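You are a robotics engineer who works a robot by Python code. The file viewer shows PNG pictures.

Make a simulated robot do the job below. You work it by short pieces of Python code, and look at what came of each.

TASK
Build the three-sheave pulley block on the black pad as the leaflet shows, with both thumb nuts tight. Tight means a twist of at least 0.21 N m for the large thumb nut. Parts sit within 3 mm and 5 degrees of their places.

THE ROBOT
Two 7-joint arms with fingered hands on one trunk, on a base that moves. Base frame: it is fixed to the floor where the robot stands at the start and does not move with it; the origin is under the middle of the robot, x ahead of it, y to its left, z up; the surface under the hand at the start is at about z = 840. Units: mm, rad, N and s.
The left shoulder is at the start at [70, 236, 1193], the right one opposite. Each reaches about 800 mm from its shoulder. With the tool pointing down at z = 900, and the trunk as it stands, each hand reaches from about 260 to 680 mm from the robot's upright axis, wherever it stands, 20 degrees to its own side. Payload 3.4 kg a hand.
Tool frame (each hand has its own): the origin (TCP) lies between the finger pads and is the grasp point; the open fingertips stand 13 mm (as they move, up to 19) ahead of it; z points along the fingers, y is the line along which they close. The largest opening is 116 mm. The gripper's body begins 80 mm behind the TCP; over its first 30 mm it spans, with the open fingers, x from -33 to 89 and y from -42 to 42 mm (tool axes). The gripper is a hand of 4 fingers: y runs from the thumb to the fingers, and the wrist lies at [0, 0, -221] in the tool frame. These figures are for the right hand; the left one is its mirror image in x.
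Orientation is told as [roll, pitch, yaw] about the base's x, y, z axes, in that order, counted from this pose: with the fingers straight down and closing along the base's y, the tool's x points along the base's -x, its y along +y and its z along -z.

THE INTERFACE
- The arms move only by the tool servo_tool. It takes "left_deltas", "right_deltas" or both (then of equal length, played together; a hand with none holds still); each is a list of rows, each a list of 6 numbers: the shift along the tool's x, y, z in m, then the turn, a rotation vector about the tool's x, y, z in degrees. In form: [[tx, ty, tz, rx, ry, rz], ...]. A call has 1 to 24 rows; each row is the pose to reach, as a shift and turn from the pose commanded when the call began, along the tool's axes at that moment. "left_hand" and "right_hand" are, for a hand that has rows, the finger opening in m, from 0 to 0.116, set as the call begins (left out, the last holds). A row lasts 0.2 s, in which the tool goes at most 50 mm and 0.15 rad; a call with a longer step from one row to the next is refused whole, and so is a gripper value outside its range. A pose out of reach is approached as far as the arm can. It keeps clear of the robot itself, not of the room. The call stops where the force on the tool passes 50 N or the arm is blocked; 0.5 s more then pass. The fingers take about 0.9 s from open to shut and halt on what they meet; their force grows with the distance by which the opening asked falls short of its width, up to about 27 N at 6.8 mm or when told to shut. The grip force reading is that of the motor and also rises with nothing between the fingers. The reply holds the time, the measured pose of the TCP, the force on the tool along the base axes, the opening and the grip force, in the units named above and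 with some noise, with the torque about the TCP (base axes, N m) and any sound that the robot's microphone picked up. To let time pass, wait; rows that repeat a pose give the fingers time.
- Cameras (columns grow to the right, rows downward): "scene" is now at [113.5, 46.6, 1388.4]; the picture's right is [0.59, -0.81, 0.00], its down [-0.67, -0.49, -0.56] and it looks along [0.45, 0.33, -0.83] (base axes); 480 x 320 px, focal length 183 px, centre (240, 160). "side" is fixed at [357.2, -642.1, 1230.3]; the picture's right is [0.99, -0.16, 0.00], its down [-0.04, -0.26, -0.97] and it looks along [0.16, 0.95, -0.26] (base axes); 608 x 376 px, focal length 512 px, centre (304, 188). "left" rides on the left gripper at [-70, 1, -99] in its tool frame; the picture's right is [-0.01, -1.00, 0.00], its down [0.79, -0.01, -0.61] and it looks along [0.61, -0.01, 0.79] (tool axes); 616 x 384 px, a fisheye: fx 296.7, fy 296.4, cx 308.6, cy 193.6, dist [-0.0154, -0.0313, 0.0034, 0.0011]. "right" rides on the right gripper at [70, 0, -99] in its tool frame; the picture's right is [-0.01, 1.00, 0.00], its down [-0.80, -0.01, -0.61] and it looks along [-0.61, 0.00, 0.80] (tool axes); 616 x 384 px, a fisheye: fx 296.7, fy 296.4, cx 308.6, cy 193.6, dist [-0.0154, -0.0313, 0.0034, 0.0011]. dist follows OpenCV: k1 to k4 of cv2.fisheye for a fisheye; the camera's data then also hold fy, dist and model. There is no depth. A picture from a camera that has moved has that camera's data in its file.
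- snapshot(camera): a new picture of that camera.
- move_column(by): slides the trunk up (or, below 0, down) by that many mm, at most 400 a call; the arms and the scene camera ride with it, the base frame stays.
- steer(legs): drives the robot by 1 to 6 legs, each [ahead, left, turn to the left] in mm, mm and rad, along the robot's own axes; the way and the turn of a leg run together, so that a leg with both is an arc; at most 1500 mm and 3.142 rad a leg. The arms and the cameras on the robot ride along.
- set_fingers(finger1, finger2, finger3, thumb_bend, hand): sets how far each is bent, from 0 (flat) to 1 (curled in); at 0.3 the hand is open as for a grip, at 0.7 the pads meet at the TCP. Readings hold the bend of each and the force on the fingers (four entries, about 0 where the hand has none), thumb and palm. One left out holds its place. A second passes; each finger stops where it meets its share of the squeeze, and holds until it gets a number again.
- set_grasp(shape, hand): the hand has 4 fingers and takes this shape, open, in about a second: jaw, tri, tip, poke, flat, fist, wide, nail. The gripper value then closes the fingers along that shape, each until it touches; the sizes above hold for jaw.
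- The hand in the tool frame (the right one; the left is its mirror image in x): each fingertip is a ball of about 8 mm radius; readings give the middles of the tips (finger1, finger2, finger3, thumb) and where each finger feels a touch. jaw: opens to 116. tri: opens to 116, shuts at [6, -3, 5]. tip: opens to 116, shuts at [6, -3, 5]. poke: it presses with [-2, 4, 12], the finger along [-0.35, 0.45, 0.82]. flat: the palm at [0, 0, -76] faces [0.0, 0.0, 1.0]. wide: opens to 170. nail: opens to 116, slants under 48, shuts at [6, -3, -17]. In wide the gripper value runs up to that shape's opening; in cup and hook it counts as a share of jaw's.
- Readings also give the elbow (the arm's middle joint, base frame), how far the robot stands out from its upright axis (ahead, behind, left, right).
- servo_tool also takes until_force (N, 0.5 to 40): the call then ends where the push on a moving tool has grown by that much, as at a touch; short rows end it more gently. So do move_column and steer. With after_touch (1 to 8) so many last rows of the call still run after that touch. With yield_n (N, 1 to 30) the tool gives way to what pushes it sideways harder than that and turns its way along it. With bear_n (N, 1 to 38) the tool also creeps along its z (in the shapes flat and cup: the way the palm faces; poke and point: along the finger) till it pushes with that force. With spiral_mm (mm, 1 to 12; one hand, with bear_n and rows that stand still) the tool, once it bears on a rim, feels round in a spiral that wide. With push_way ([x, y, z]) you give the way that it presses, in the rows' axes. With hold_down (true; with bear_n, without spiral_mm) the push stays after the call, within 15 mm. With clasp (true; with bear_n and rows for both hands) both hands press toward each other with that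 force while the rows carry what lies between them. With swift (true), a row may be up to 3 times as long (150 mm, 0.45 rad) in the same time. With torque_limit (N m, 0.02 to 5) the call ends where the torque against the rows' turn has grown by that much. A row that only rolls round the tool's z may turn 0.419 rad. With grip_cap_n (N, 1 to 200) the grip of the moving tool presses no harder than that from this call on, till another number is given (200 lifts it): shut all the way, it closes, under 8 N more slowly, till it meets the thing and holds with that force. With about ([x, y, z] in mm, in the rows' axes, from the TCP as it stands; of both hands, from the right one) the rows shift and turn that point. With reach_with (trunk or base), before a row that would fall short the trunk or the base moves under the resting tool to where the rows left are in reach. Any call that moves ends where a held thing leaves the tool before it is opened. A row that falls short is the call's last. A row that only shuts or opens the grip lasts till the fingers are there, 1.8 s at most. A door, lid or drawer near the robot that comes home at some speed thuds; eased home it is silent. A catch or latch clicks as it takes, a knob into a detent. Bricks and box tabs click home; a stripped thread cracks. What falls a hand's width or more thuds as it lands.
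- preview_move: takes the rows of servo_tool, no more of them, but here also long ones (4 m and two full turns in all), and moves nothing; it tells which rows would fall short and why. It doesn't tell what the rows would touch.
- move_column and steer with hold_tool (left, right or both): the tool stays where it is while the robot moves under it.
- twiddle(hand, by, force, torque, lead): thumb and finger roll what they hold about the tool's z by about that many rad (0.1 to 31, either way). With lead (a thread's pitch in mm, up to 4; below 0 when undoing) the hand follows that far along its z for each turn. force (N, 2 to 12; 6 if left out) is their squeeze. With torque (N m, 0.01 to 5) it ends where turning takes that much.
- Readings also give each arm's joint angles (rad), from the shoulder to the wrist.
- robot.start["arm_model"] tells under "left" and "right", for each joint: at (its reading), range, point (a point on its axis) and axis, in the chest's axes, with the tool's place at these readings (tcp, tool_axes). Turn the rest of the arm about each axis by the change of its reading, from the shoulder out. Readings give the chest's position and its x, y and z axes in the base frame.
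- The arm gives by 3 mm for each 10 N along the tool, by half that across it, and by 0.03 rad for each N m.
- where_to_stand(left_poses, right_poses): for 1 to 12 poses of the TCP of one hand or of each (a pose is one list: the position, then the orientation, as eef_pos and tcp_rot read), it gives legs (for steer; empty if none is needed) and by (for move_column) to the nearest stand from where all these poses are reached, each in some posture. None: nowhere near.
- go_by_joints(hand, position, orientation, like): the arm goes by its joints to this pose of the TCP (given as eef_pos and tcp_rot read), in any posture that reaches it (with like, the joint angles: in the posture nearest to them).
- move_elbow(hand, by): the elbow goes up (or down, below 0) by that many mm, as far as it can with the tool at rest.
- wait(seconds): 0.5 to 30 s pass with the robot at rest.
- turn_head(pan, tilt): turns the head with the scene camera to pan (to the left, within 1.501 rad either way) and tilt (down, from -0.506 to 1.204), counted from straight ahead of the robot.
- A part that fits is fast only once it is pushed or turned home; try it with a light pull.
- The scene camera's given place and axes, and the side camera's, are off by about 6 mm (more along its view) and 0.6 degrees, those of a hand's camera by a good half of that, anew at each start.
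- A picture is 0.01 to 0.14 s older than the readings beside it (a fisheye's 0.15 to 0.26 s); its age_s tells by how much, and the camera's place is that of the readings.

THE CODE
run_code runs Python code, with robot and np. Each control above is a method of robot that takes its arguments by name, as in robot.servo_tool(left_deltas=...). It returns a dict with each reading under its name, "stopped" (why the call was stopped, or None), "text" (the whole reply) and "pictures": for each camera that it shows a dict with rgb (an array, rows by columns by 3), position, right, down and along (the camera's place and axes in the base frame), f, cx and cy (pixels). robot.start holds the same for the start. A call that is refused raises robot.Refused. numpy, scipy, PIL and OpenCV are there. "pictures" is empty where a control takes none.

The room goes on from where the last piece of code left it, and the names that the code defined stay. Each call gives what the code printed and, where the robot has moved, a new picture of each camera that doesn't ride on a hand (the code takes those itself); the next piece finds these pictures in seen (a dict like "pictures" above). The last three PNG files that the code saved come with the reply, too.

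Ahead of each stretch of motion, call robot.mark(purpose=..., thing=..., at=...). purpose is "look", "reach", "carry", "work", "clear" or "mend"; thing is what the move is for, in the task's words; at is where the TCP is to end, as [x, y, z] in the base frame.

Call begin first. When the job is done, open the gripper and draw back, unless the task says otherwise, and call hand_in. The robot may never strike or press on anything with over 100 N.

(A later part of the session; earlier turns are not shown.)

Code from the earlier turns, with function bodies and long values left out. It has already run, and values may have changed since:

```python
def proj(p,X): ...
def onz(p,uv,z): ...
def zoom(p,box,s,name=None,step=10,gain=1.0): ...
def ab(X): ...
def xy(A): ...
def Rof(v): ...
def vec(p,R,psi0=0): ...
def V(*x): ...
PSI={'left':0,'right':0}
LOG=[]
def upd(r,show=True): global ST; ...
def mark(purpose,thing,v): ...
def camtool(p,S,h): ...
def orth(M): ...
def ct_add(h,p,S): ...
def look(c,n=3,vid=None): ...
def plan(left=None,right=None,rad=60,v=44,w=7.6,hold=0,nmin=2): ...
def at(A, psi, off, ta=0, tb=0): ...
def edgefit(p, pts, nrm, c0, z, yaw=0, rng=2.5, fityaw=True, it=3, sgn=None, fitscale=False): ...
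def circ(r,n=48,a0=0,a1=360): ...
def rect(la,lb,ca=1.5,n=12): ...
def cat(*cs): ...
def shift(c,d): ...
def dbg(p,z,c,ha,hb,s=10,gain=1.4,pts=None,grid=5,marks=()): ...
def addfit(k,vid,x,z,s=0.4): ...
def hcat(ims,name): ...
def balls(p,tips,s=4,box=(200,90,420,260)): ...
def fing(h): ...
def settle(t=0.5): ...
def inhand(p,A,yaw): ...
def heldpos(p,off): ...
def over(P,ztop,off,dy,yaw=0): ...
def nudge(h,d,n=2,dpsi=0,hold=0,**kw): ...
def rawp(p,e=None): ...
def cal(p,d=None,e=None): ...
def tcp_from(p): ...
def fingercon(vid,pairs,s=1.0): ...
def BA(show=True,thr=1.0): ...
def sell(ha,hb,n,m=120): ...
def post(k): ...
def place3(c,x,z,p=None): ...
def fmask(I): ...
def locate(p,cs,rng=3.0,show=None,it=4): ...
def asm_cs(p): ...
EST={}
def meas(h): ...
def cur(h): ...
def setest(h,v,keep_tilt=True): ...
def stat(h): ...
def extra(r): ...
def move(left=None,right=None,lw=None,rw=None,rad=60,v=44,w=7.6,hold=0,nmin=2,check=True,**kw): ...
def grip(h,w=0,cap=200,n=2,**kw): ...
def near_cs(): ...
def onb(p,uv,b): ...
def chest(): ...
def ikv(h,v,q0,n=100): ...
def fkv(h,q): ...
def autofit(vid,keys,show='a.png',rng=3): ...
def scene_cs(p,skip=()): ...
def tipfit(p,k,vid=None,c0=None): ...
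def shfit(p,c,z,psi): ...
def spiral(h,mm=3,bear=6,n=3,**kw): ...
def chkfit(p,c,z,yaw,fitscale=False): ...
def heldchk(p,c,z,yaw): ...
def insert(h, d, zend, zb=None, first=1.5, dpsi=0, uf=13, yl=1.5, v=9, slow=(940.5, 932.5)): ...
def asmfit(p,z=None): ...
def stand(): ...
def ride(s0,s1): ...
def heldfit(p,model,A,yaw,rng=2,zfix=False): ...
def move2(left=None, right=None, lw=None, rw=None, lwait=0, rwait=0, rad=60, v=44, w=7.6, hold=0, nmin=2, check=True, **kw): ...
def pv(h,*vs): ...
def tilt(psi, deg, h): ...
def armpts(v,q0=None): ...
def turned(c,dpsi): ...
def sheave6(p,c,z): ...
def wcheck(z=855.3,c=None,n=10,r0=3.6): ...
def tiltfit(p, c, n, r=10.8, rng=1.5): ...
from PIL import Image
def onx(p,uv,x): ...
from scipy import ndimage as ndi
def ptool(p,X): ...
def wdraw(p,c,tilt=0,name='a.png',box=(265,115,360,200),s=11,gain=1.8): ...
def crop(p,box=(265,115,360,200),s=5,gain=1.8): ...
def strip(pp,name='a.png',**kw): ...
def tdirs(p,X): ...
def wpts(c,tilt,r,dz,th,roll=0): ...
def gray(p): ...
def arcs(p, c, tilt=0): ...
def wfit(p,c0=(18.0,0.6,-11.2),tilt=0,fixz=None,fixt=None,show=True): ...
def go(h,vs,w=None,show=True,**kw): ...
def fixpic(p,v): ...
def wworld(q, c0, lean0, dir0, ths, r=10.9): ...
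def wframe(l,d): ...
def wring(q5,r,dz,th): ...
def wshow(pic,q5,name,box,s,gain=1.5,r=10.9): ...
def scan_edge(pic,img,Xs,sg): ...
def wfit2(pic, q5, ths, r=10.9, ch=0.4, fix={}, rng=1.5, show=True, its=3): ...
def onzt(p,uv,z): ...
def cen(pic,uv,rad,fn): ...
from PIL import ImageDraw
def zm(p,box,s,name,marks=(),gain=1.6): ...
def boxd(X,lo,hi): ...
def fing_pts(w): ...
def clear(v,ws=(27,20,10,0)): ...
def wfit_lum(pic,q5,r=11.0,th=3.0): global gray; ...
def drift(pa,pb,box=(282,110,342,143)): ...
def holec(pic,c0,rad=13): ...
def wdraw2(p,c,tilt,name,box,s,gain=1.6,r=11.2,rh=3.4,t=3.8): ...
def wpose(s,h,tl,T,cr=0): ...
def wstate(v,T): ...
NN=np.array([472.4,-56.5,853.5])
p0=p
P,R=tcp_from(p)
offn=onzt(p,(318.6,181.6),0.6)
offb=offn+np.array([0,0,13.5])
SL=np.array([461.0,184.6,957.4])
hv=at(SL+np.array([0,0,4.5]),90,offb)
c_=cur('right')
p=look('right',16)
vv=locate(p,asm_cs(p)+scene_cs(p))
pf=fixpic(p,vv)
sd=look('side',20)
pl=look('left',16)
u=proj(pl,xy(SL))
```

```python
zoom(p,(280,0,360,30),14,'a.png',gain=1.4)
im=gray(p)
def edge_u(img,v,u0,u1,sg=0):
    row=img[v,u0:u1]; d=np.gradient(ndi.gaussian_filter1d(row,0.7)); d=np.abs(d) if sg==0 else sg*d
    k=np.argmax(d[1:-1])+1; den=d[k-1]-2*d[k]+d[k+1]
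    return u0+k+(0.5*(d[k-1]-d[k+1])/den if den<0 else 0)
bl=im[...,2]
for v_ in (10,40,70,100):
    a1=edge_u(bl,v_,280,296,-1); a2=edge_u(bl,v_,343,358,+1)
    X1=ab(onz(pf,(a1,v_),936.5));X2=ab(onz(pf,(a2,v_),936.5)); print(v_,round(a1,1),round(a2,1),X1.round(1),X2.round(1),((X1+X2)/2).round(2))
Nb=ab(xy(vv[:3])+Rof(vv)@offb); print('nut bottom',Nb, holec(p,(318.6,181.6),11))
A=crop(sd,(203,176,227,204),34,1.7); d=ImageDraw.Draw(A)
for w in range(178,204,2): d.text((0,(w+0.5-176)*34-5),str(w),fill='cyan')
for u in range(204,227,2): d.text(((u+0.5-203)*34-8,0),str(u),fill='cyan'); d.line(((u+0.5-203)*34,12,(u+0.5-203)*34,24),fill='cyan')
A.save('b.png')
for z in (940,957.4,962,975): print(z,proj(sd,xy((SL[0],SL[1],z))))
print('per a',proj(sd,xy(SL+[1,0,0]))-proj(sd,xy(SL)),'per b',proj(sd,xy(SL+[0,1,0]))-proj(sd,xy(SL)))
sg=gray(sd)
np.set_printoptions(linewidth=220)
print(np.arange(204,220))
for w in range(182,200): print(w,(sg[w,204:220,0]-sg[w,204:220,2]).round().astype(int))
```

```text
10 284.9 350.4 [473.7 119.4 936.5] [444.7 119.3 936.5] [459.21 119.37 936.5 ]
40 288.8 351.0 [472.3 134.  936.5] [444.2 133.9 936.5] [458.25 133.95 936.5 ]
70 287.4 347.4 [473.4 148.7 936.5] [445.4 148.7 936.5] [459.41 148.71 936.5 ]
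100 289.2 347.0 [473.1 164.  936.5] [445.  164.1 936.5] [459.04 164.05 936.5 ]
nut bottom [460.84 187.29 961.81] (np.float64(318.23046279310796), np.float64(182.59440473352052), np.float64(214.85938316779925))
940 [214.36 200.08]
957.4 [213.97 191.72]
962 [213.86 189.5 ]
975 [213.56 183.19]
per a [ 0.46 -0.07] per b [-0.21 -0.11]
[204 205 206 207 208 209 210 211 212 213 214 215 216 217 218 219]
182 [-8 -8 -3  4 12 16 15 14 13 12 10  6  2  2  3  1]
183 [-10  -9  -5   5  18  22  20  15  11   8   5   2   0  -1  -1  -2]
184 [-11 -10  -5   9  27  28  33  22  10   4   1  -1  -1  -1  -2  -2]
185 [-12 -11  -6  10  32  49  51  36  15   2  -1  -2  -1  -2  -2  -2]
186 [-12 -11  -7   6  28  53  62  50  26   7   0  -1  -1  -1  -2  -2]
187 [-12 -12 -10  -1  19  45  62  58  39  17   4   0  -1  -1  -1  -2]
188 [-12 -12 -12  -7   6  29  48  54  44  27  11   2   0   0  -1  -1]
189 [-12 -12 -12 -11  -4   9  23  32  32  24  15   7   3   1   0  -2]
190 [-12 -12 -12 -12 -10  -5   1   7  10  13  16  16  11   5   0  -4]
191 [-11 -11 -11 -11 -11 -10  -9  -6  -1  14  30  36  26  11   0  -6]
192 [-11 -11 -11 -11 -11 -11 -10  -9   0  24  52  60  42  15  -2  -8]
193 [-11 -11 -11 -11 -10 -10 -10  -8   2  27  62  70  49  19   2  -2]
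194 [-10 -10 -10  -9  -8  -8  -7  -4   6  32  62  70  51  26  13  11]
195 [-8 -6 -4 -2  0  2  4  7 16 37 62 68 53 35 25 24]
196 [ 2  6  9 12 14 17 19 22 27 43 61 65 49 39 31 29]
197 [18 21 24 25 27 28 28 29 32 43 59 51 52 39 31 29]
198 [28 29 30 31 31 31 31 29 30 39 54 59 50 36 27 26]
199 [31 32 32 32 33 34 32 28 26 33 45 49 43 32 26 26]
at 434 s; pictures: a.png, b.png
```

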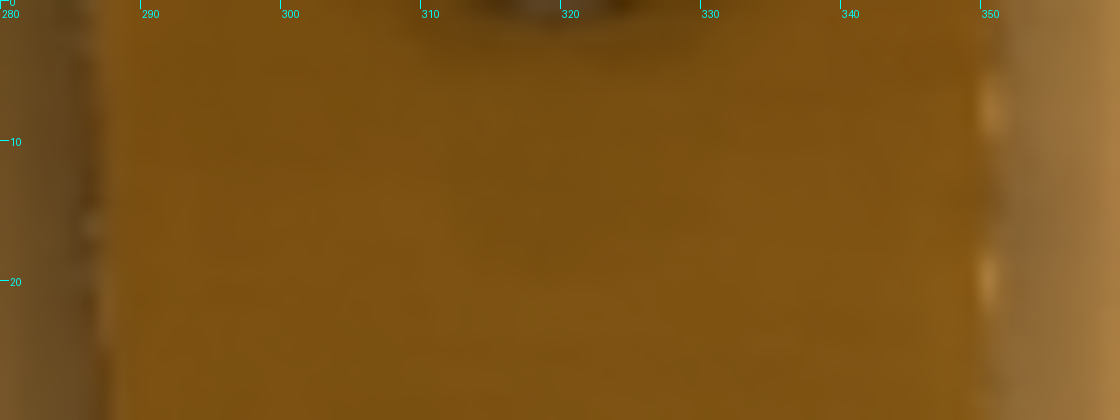

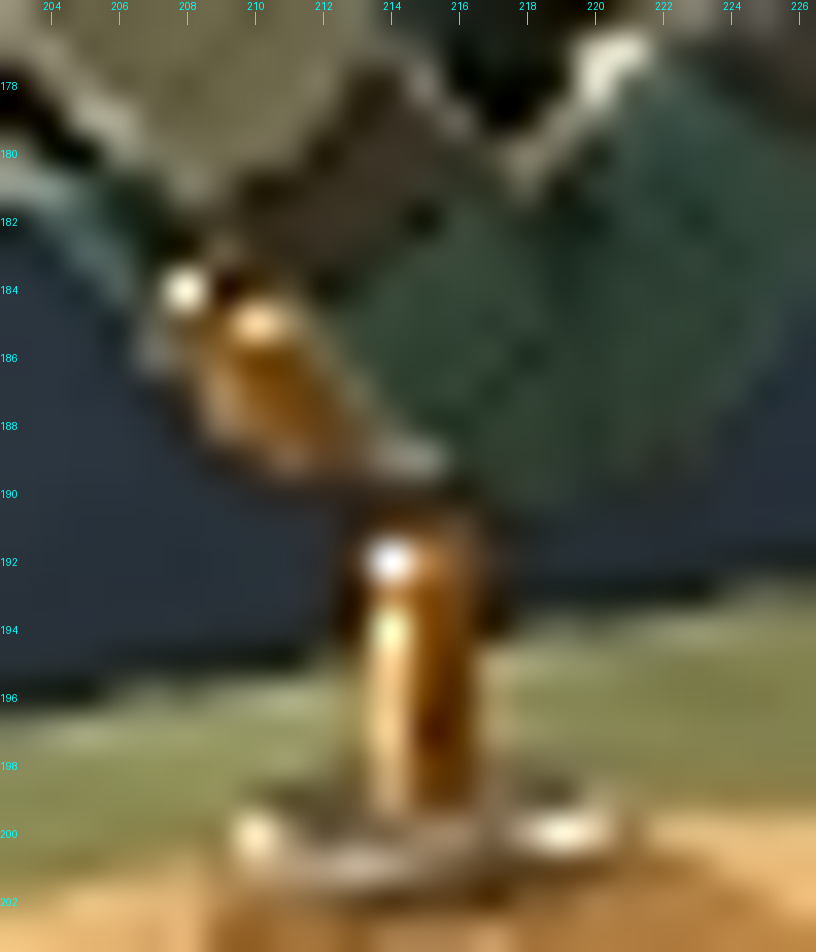

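```python
c_=cur('right'); z_before=meas('right')[2]
vs=[c_+V(-2.1*k,-1.9*k,z) for k,z in ((0.8,-0.6),(1,-1.8),(1,-3),(1,-4),(1,-5),(1,-6),(1,-7),(1,-8),(1,-9),(1,-10))]
mark('carry','thumb nut',vs[5])
r=go('right',vs,until_force=1.8)
fing('right')
def views(tag=''):
    global p,vv,pf,sd,pl
    p=look('right',12)
    vv=locate(p,asm_cs(p)+scene_cs(p)); print(vv,cur('right'))
    pf=fixpic(p,vv)
    zoom(p,(255,120,385,240),7,'a.png',gain=1.5)
    sd=look('side',20); zoom(sd,(198,172,233,207),24,'b.png',gain=1.6)
    pl=look('left',16); zoom(pl,(270,295,345,365),11,'c.png',gain=1.4)
views()
print(holec(p,(318.6,181.6),11))
```

```text
right t 436.9 [461.6, 182.7, 965.0, 89.9, -0.1, 0.1] F [-0.3  0.6  0.1] T [-0.02 -0.   -0.01] w 0.1 g 27.2 stop None
  tip tips [[19.3, 5.3, 3.5], [-18.6, 5.1, 4.5], [-19.1, -0.5, 1.7], [19.2, 0.5, 1.7]] bend [0.71, 0.71, 0.74, 0.73] ff [0.0, 0.1, 0.0, 0.0, 0.0, 0.1] []
  locate: e [ 0.44  1.04 -0.02  0.01 -0.03 -0.01] inliers 37 / 68
[461.45 182.91 964.95  89.96  -0.08   0.14] [462.18 183.08 965.81  90.     0.     0.  ]
(np.float64(317.928573470146), np.float64(182.41172292565807), np.float64(202.52966714905938))
at 437 s; pictures: scene, side, a.png, b.png, c.png
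```

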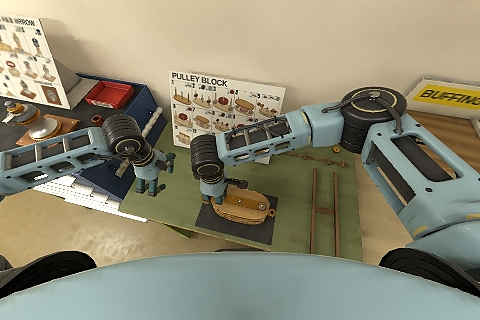

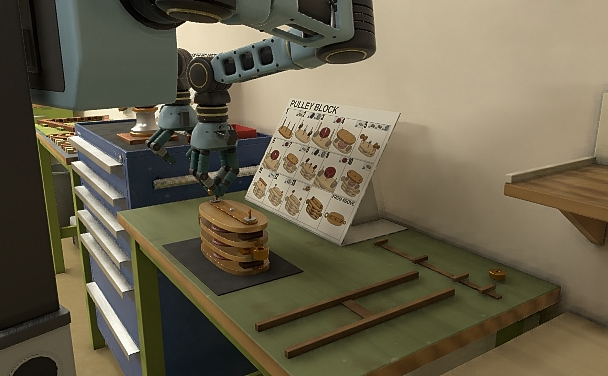

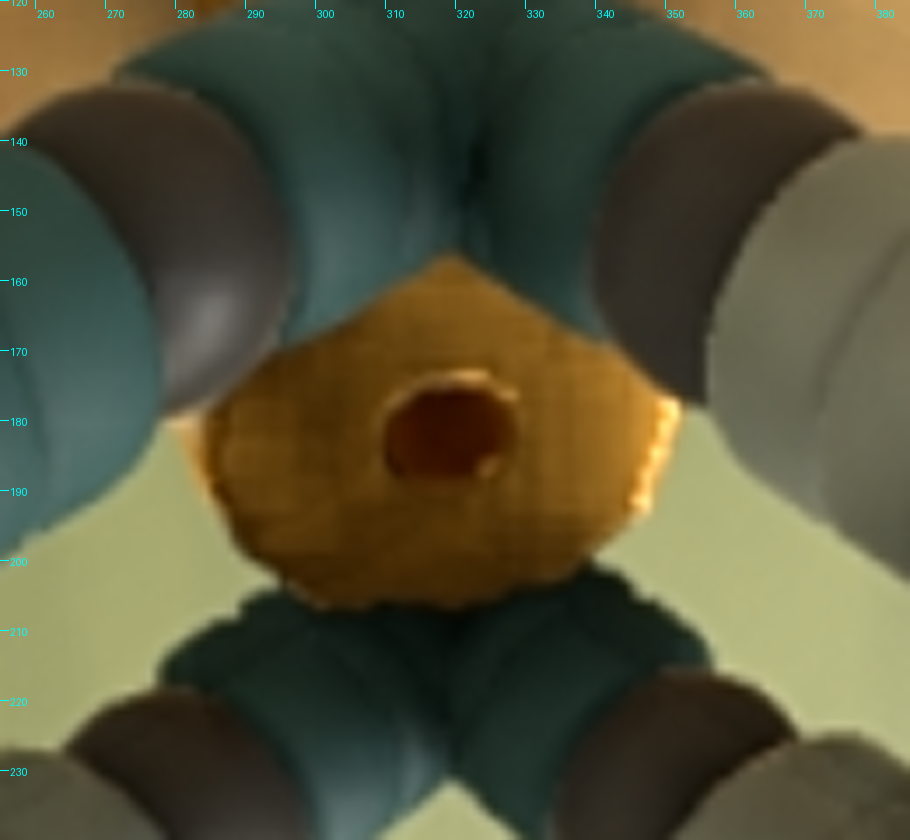

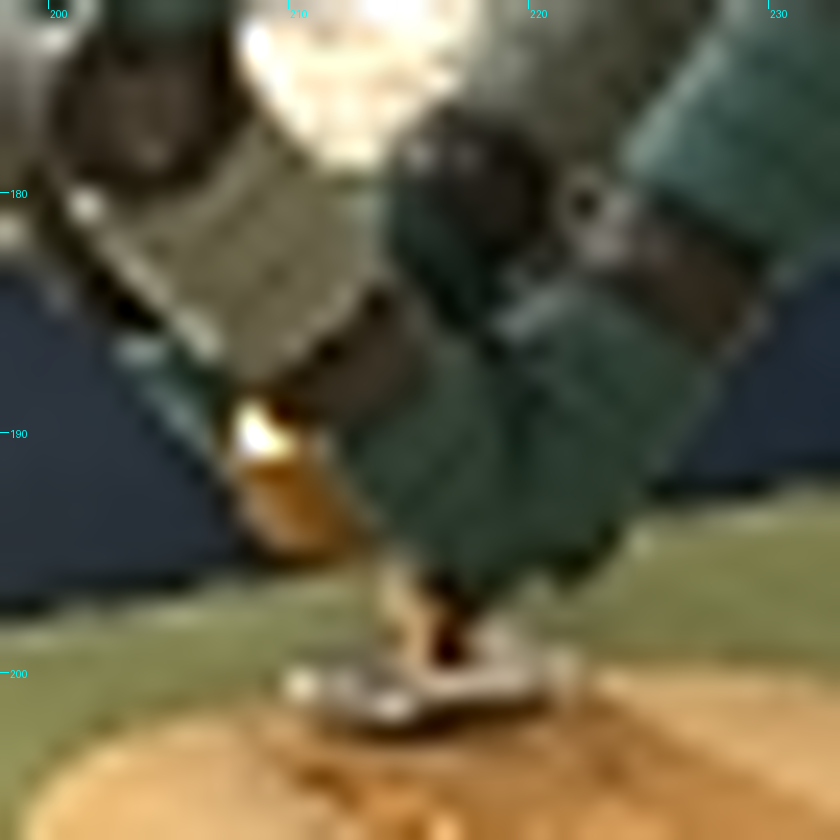

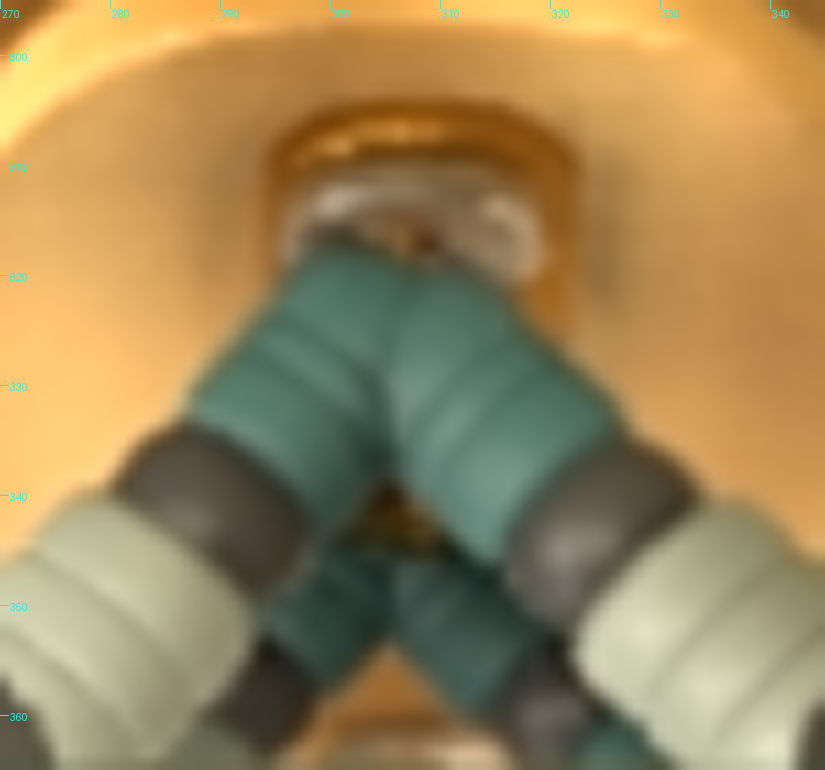

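```python
c_=cur('right')
vs=[c_+V(0,0,-z) for z in np.arange(1,13,1.0)]
mark('carry','thumb nut',vs[3])
r=go('right',vs,until_force=1.8)
fing('right')
views()
print(holec(p,(318.6,181.6),11))
```

```text
STOPPED stopped in row 7 (right hand): the force on the tool changed by as much as was asked; the commanded pose now lies on the row's line, as far along as the tool got
right t 438.7 [463.0, 182.3, 960.4, 89.9, -0.1, 0.0] F [ 1.3  0.1 -2. ] T [0.01 0.02 0.01] w 0.1 g 27.1 stop stopped in row 7 (right hand): the force on the tool changed by as much as was asked; the commanded pose now lies on the row's line, as far along as the tool got
["stopped in row 7 (right hand): the force on the tool changed by as much as was asked; the commanded pose now lies on the row's line, as far along as the tool got"]
  tip tips [[19.3, 5.3, 3.5], [-18.6, 5.1, 4.5], [-19.1, -0.5, 1.7], [19.2, 0.5, 1.7]] bend [0.71, 0.71, 0.74, 0.73] ff [0.1, 0.1, 0.0, 0.0, 0.0, 0.0] []
  locate: e [-0.63  0.88 -0.89 -0.   -0.01  0.  ] inliers 33 / 69
[462.4  184.02 959.66  89.96  -0.12   0.04] [462.18 183.08 965.81  90.     0.     0.  ]
(np.float64(316.4845282674217), np.float64(182.991707005206), np.float64(102.80751173708929))
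at 439 s; pictures: scene, side, a.png, b.png, c.png
```

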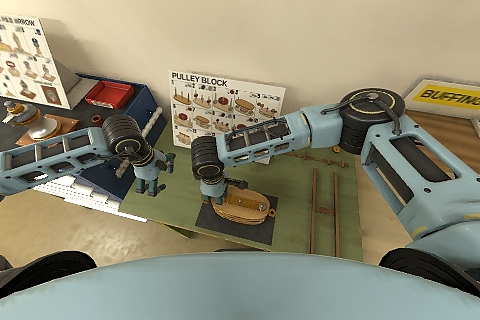

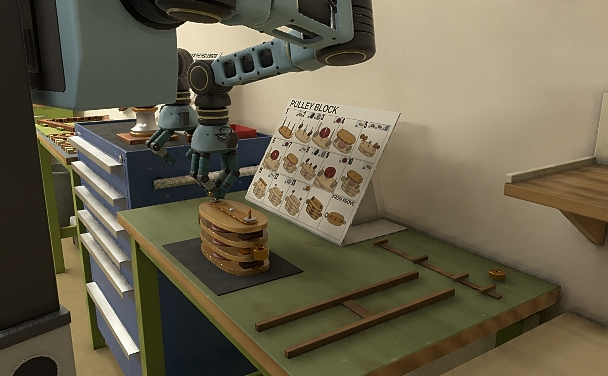

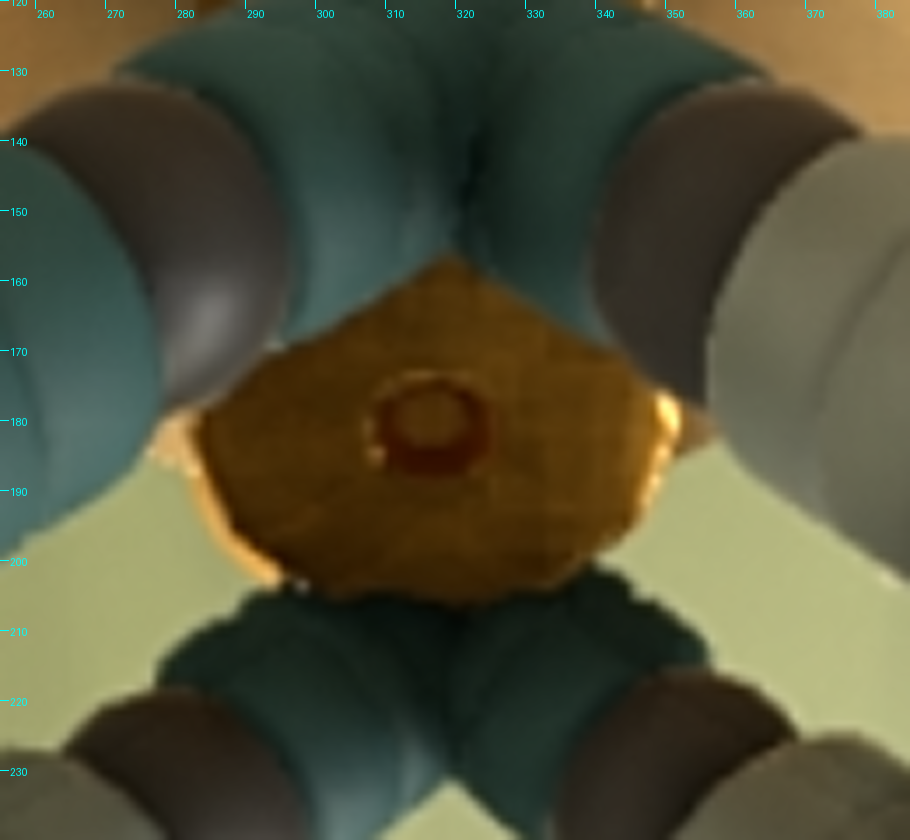

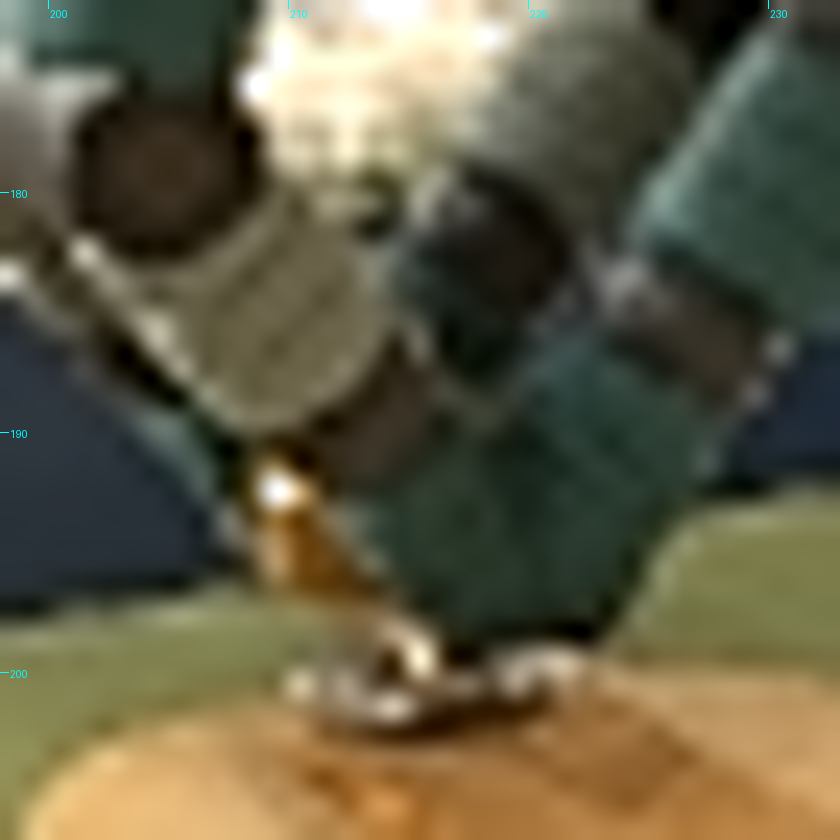

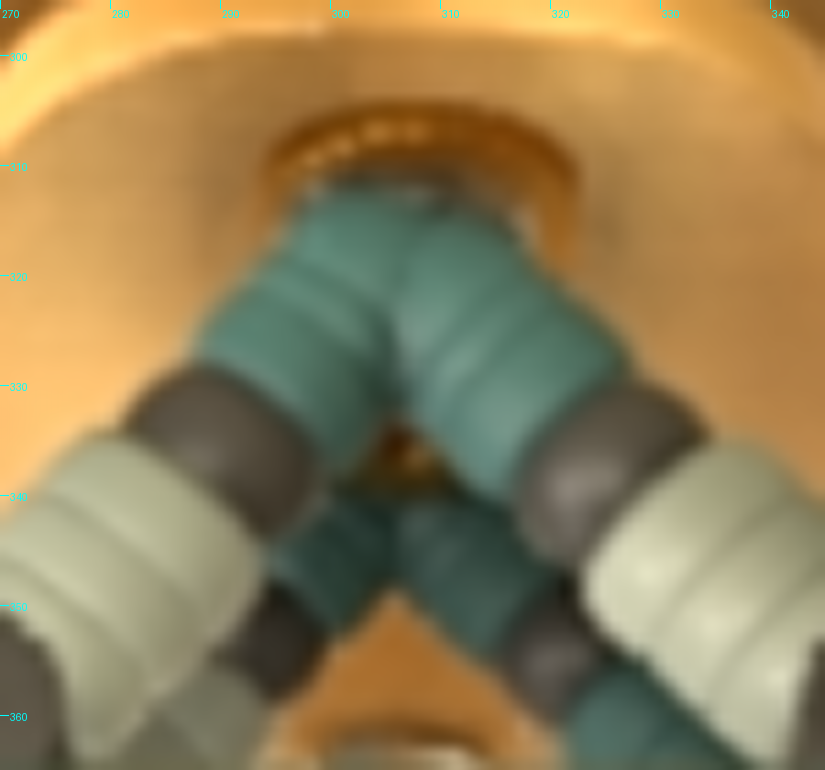

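```python
print(LOG[-1]["right joints allow a turn about the tool's z of"],LOG[-1]['right_joint angles'],robot.start['arm_model']['right']['joints'][-1]['range'] if 'joints' in robot.start['arm_model']['right'] else '')
m=meas('right'); EST['right']=V(vv[0],vv[1],vv[2],90,0,0); PSI['right']=90
def ease(total,step=22.5,first=(0.35,0.7),last=(0.6,0.3)):
    n=max(0,int(np.ceil(abs(total)/step-sum(first)-sum(last))))
    w=np.array([*first,*([1]*n),*last]); return np.cumsum(w)/w.sum()*total
def roll(deg,shift=(0,0,0),lead=0,w=None,pre=0,step=22.5,first=(0.35,0.7),last=(0.6,0.3),**kw):
    # deg>0: clockwise from above; shift in tool axes (mm) taken in the first row
    an=ease(deg,step,first,last)
    R_=[[shift[0]/1e3,shift[1]/1e3,shift[2]/1e3,0,0,0.0]]*pre
    for a in an:
        R_.append([shift[0]/1e3,shift[1]/1e3,(shift[2]+lead*a/360)/1e3,0,0,float(a)])
    a={'right_deltas':R_}
    if w is not None: a['right_hand']=w/1e3
    c0=cur('right'); j0=LOG[-1]['right_joint angles'][6]
    r=robot.servo_tool(**a,**kw); upd(r,False)
    dj=np.degrees(r['right_joint angles'][6]-j0)
    sh=ab(xy(c0[:3])+Rof(c0)@np.array([shift[0],shift[1],shift[2]+lead*deg/360]))
    e=c0.copy(); e[:3]=sh; e[3]=c0[3]-deg
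    if r['stopped']:
        print('STOPPED',r['stopped']); e[3]=c0[3]-np.sign(deg)*abs(dj)
    EST['right']=e; PSI['right']=e[3]
    stat('right'); extra(r); print('  j7 moved',round(dj,1),'rows',len(R_),'room',r["right joints allow a turn about the tool's z of"])
    return r
print(ease(280).round(1))
```

```text
[4.712, -1.745] [1.398, 0.073, -1.84, 1.763, 1.34, -1.33, -1.155] 
[  7.6  22.7  44.3  65.9  87.6 109.2 130.8 152.4 174.1 195.7 217.3 238.9 260.5 273.5 280. ]
at 439 s; pictures: none, as the robot has not moved
```

```python
am=robot.start['arm_model']['right']
print(type(am), (am.keys() if isinstance(am,dict) else len(am)))
print(am if not isinstance(am,dict) else {k:(x if k!='joints' else x[-1]) for k,x in am.items()})
r=robot.preview_move(right_deltas=[[0,0,0,0,0,a] for a in (60,120,179)]); print(r['text'])
```

```text
<class 'dict'> dict_keys(['at', 'range', 'point', 'axis', 'slides', 'tcp', 'tool_axes'])
{'at': [2.0176, -0.04939, -1.27863, 1.03132, 1.84429, -2.01044, -0.36146], 'range': [[-1.15192, 2.96706], [-0.40143, 2.56563], [-2.56563, 2.56563], [0.03491, 2.51327], [-2.86234, 2.86234], [-2.00713, 2.00713], [-3.00197, 3.00197]], 'point': [[67.1, -171.3, 0.0], [67.1, -238.2, -0.2], [141.0, -234.2, 35.4], [308.4, -197.4, 125.4], [363.9, -128.2, 174.2], [429.6, 46.2, 262.8], [429.9, 46.3, 207.8]], 'axis': [[0.0, -1.0, -0.0017], [0.4343, 0.0016, -0.9008], [0.8997, 0.0487, 0.4338], [-0.403, -0.2893, 0.8683], [0.3183, 0.8452, 0.4293], [0.935, -0.3546, 0.0049], [0.006, 0.0021, -1.0]], 'slides': [False, False, False, False, False, False, False], 'tcp': [430.9, 46.7, 41.4], 'tool_axes': [[-1.0, 0.0009, -0.006], [0.0009, 1.0, 0.0021], [0.006, 0.0021, -1.0]]}
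every row is in reach
right fingertips at the last pose, as now bent (base frame): [[339.0, 379.0, 958.0], [356.0, 344.0, 958.0], [350.0, 342.0, 960.0], [334.0, 377.0, 960.0]]
at 439 s; pictures: scene, side
```

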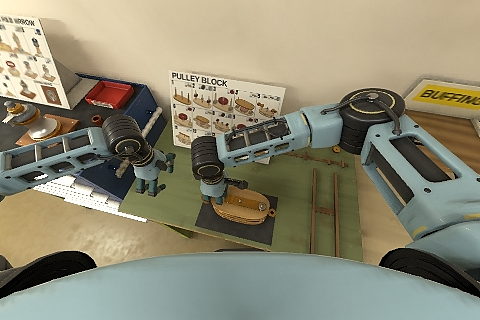

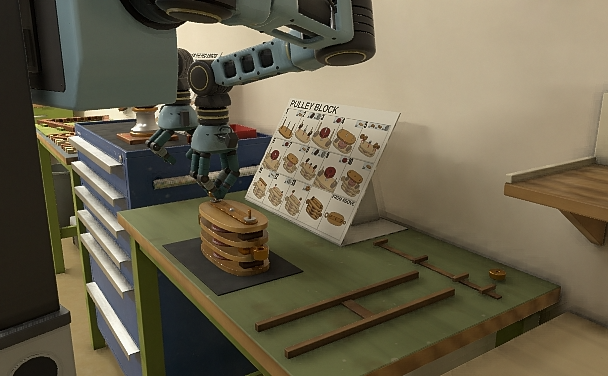

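```python
mark('work','thumb nut',cur('right')+V(0,0,-2))
pS=p
try:
    r=roll(222,shift=(0.2,1.2,0.9),lead=2.0,torque_limit=0.15)
except robot.Refused as e:
    print('refused',e)
fing('right')
views()
print(holec(p,(316.6,181.6),11))
```

```text
right t 441.6 [460.5, 183.1, 958.9, -132.2, -0.2, -0.0] F [-3.5  2.   0.9] T [-0.02 -0.06  0.06] w 0.1 g 27.6 stop None
  j7 moved 214.1 rows 12 room [0.873, -5.76]
  tip tips [[19.3, 5.3, 3.5], [-18.6, 5.1, 4.5], [-19.1, -0.5, 1.7], [19.2, 0.5, 1.7]] bend [0.71, 0.71, 0.74, 0.73] ff [0.1, 0.0, 0.1, 0.0, 0.0, 0.0] []
  locate: e [ 0.06 -0.89 -1.36  0.01  0.01  0.04] inliers 23 / 71
[ 460.91  181.67  956.94 -132.21   -0.18   -0.06] [ 461.2   183.82  957.52 -132.      0.      0.  ]
(np.float64(314.5203737863542), np.float64(183.04493389150917), np.float64(71.85158730158732))
at 442 s; pictures: scene, side, a.png, b.png, c.png
```

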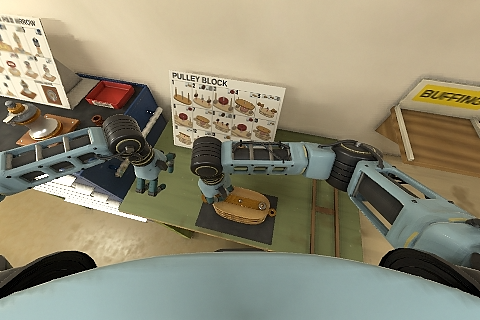

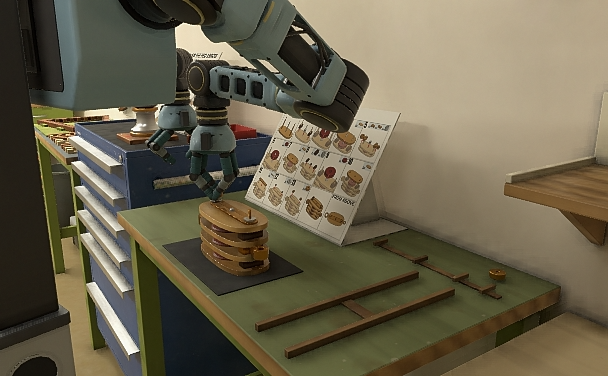

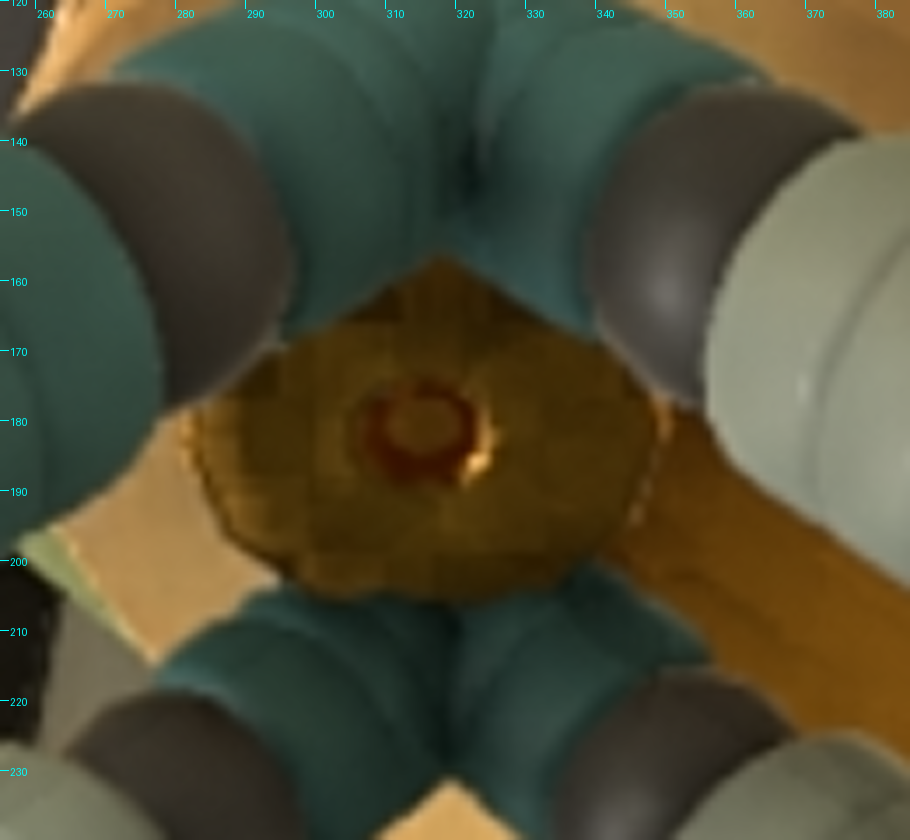

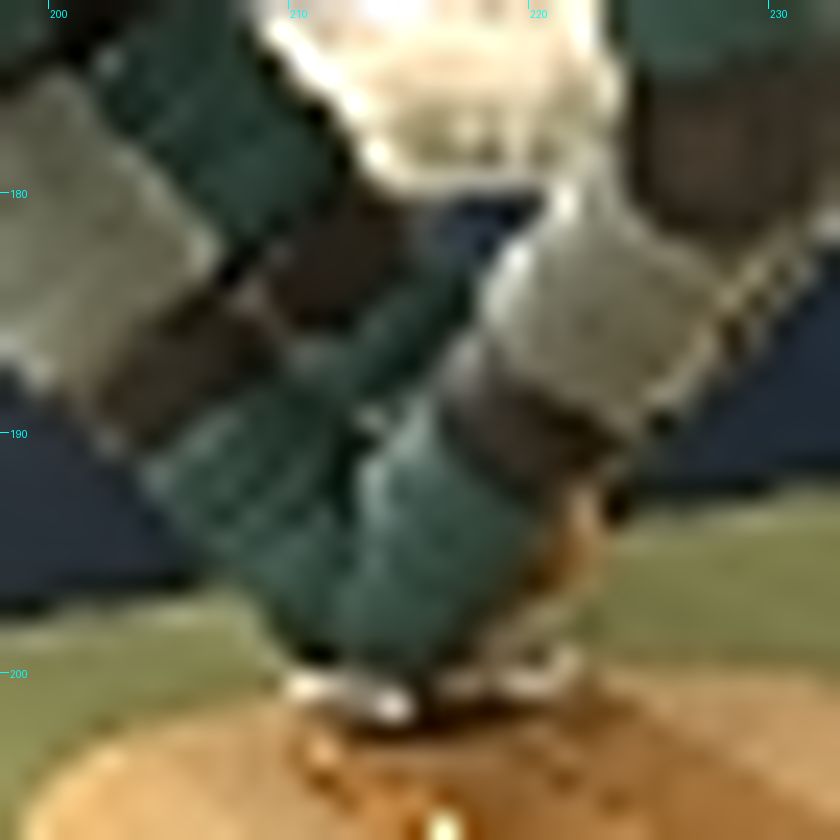

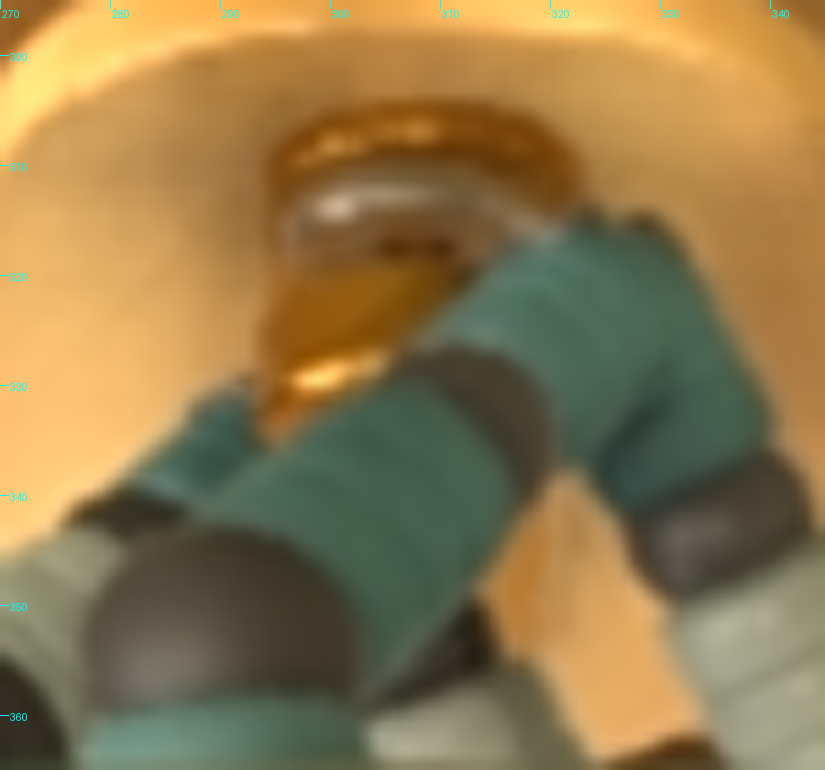

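```python
p=look('right',30)
def enh(pic,box=(300,166,334,196),s=20):
    sub=gray(pic)[box[1]:box[3],box[0]:box[2]]; g=sub[...,1]; lo=np.percentile(g,1); hi=np.percentile(g,85)
    o=np.clip((g-lo)/(hi-lo)*200,0,255).astype('uint8')
    I=Image.fromarray(o).resize(((box[2]-box[0])*s,(box[3]-box[1])*s),Image.BICUBIC).convert('RGB'); d=ImageDraw.Draw(I)
    for w in range(box[1]+2,box[3],2): d.text((0,(w+0.5-box[1])*s-5),str(w),fill='cyan'); d.line((22,(w+0.5-box[1])*s,34,(w+0.5-box[1])*s),fill='cyan')
    for u in range(box[0]+4,box[2],4): d.text(((u+0.5-box[0])*s-8,0),str(u),fill='cyan')
    return I
def pair(ims,name='a.png'):
    o=Image.new('RGB',(sum(i.width for i in ims),ims[0].height)); x=0
    for i in ims: o.paste(i,(x,0)); x+=i.width
    o.save(name)
pair([enh(pS),enh(p)])
for nm,q,u in (('before',pS,316),('after',p,315)):
    print(nm,gray(q)[170:194,u-1:u+2,1].mean(1).round(0))
print(LOG[-1]['right_joint angles'],LOG[-1]['right_elbow'],LOG[-2]['right_joint angles'],LOG[-2]['right_elbow'])
```

```text
before [32. 29. 31. 45. 29. 22. 26. 29. 31. 31. 31. 31. 28. 22. 10. 10. 11. 14. 22. 26. 26. 25. 26. 28.]
after [28. 30. 30. 27. 22. 18. 19. 28. 30. 30. 30. 30. 30. 29. 24. 16. 13. 15. 20. 26. 29. 29. 31. 32.]
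[0.995, 0.113, -1.504, 1.763, 1.009, -1.665, 2.581] [520.8, 114.1, 1166.4] [1.398, 0.073, -1.84, 1.763, 1.34, -1.33, -1.155] [544.8, 142.8, 1258.9]
at 442 s; pictures: a.png
```

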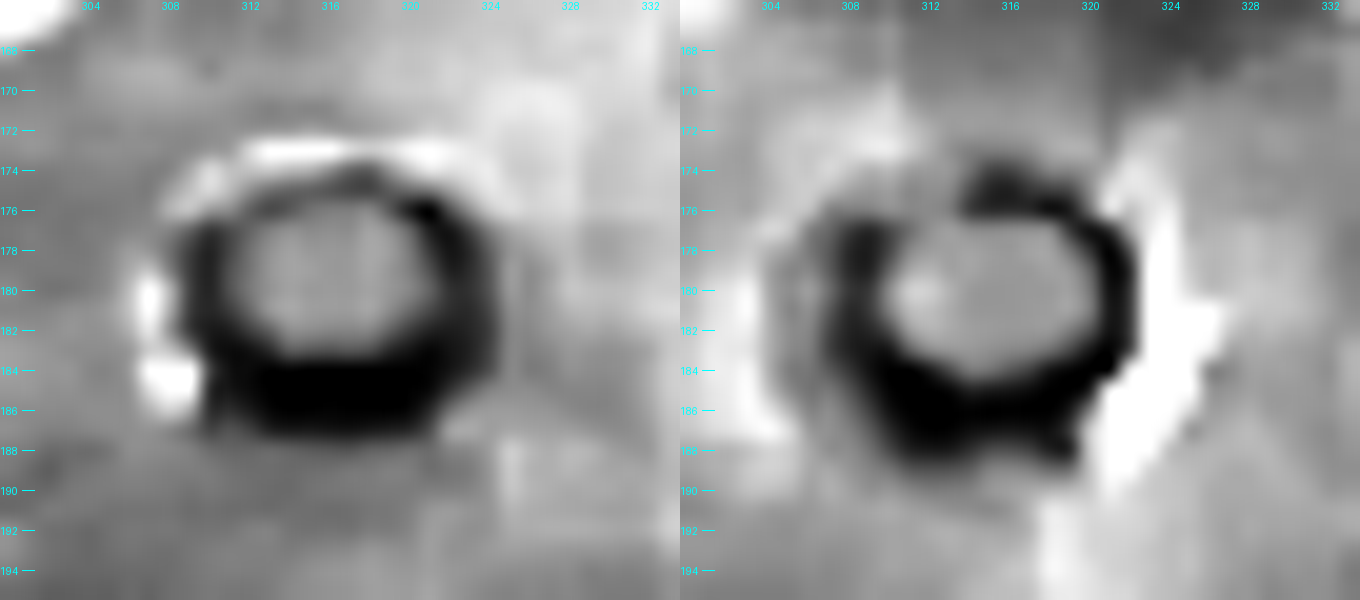

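```python
mark('work','thumb nut',cur('right'))
r=roll(-303,w=18,pre=1,step=23.5,first=(0.4,0.8),last=(0.7,0.35),grip_cap_n=18)
fing('right'); print(r['right_joint angles'],r['right_elbow'])
views()
pair([enh(p)],'c.png')
```

```text
right t 447.4 [461.4, 181.7, 958.9, 171.1, 0.0, -0.2] F [ 0.9 -0.7  0.2] T [-0.02 -0.04 -0.01] w 17.6 g 0.1 stop None
  j7 moved -293.9 rows 16 room [6.109, -0.349]
  tip tips [[18.5, 17.0, 4.5], [-18.7, 17.2, 5.0], [-18.4, -17.0, 5.0], [18.5, -16.2, 4.7]] bend [0.64, 0.64, 0.63, 0.64] ff [0.0, 0.0, 0.1, 0.0, 0.0, 0.1] []
[1.491, 0.04, -1.911, 1.766, 1.415, -1.253, -2.548] [542.0, 149.4, 1280.1]
  locate: e [-1.05  1.82 -0.89  0.03  0.01  0.03] inliers 42 / 91
[460.31 183.34 958.29 171.13  -0.01  -0.2 ] [461.2  183.82 957.52 171.     0.     0.  ]
at 447 s; pictures: scene, side, a.png, b.png, c.png
```

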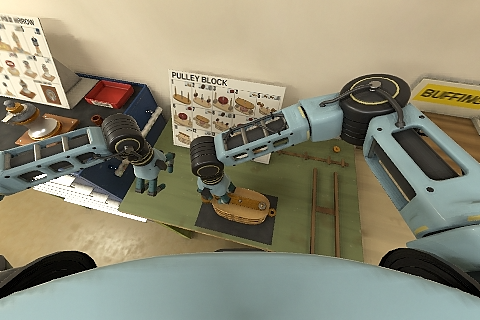

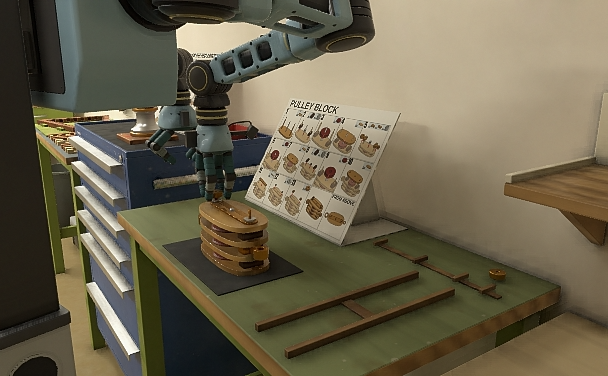

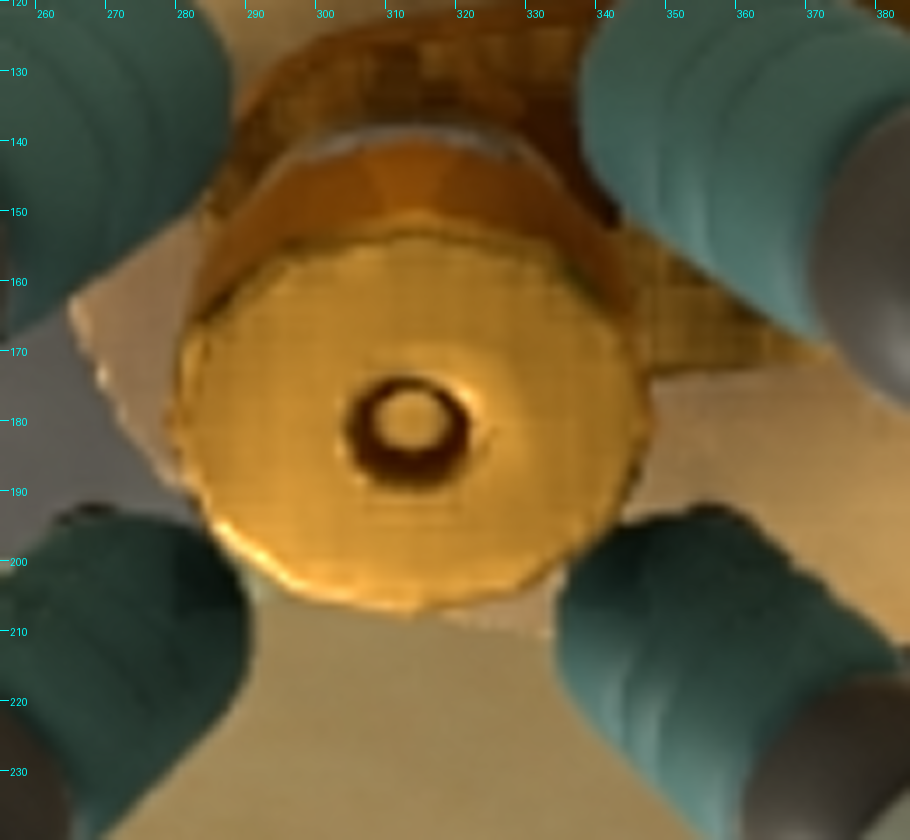

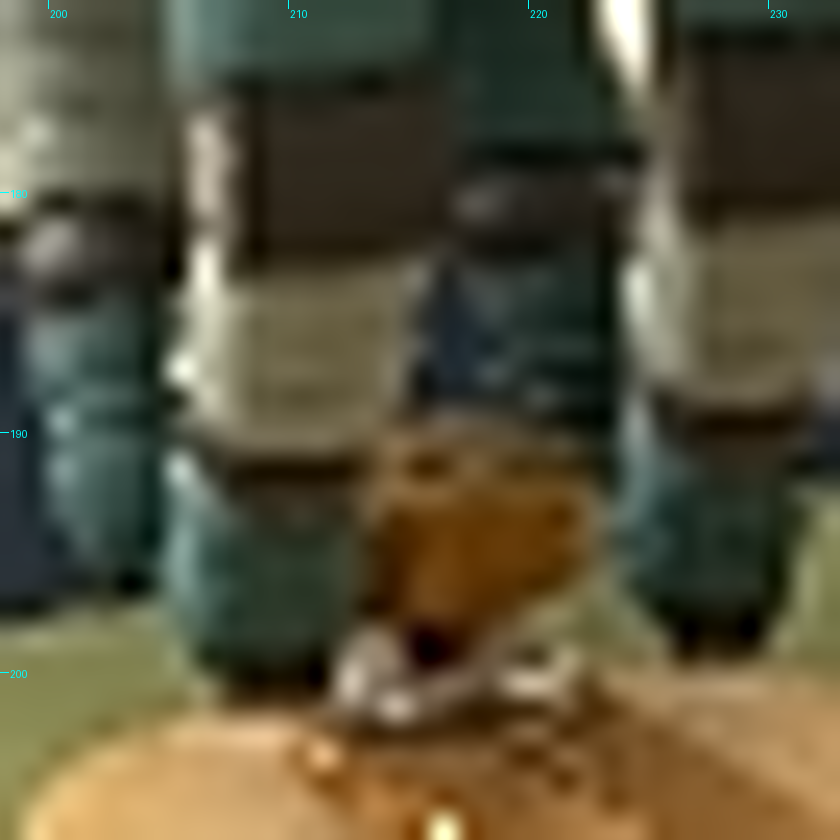

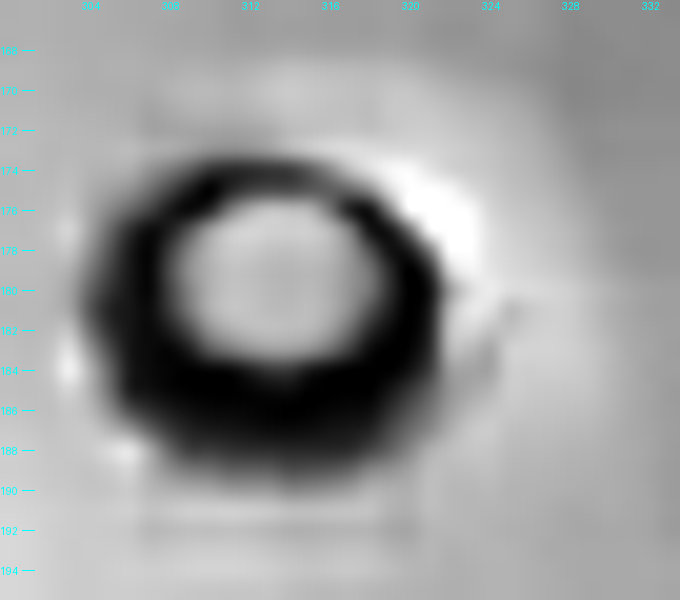

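```python
NUTP=[(look('left',30),look('right',30),look('side',30))]
zoom(NUTP[0][0],(282,300,332,355),16,'c.png',gain=1.4)
mark('work','thumb nut',cur('right')+V(0,0,-1))
r=roll(300,w=0,pre=4,shift=(0,0,0.3),lead=1.5,torque_limit=0.15)
fing('right'); print(r['right_joint angles'],r['right_elbow'])
p=look('right',20)
zoom(p,(255,120,385,240),7,'a.png',gain=1.5)
sd=look('side',20); zoom(sd,(198,172,233,207),24,'b.png',gain=1.6)
```

```text
right t 452.4 [461.2, 182.6, 958.4, -129.1, 0.0, -0.2] F [-0.3 -0.3  0. ] T [ 0.06 -0.02 -0.04] w 0.0 g 12.1 stop None
  j7 moved 291.2 rows 20 room [0.873, -5.585]
  tip tips [[19.0, 2.1, 3.5], [-18.6, 5.1, 3.6], [-19.7, -2.0, 2.7], [18.5, -3.9, 4.5]] bend [0.73, 0.72, 0.73, 0.71] ff [0.0, 0.0, 0.0, 0.1, 0.1, 0.0] []
[1.0, 0.112, -1.511, 1.763, 1.009, -1.663, 2.534] [521.7, 111.9, 1166.7]
at 452 s; pictures: scene, side, c.png, a.png, b.png
```

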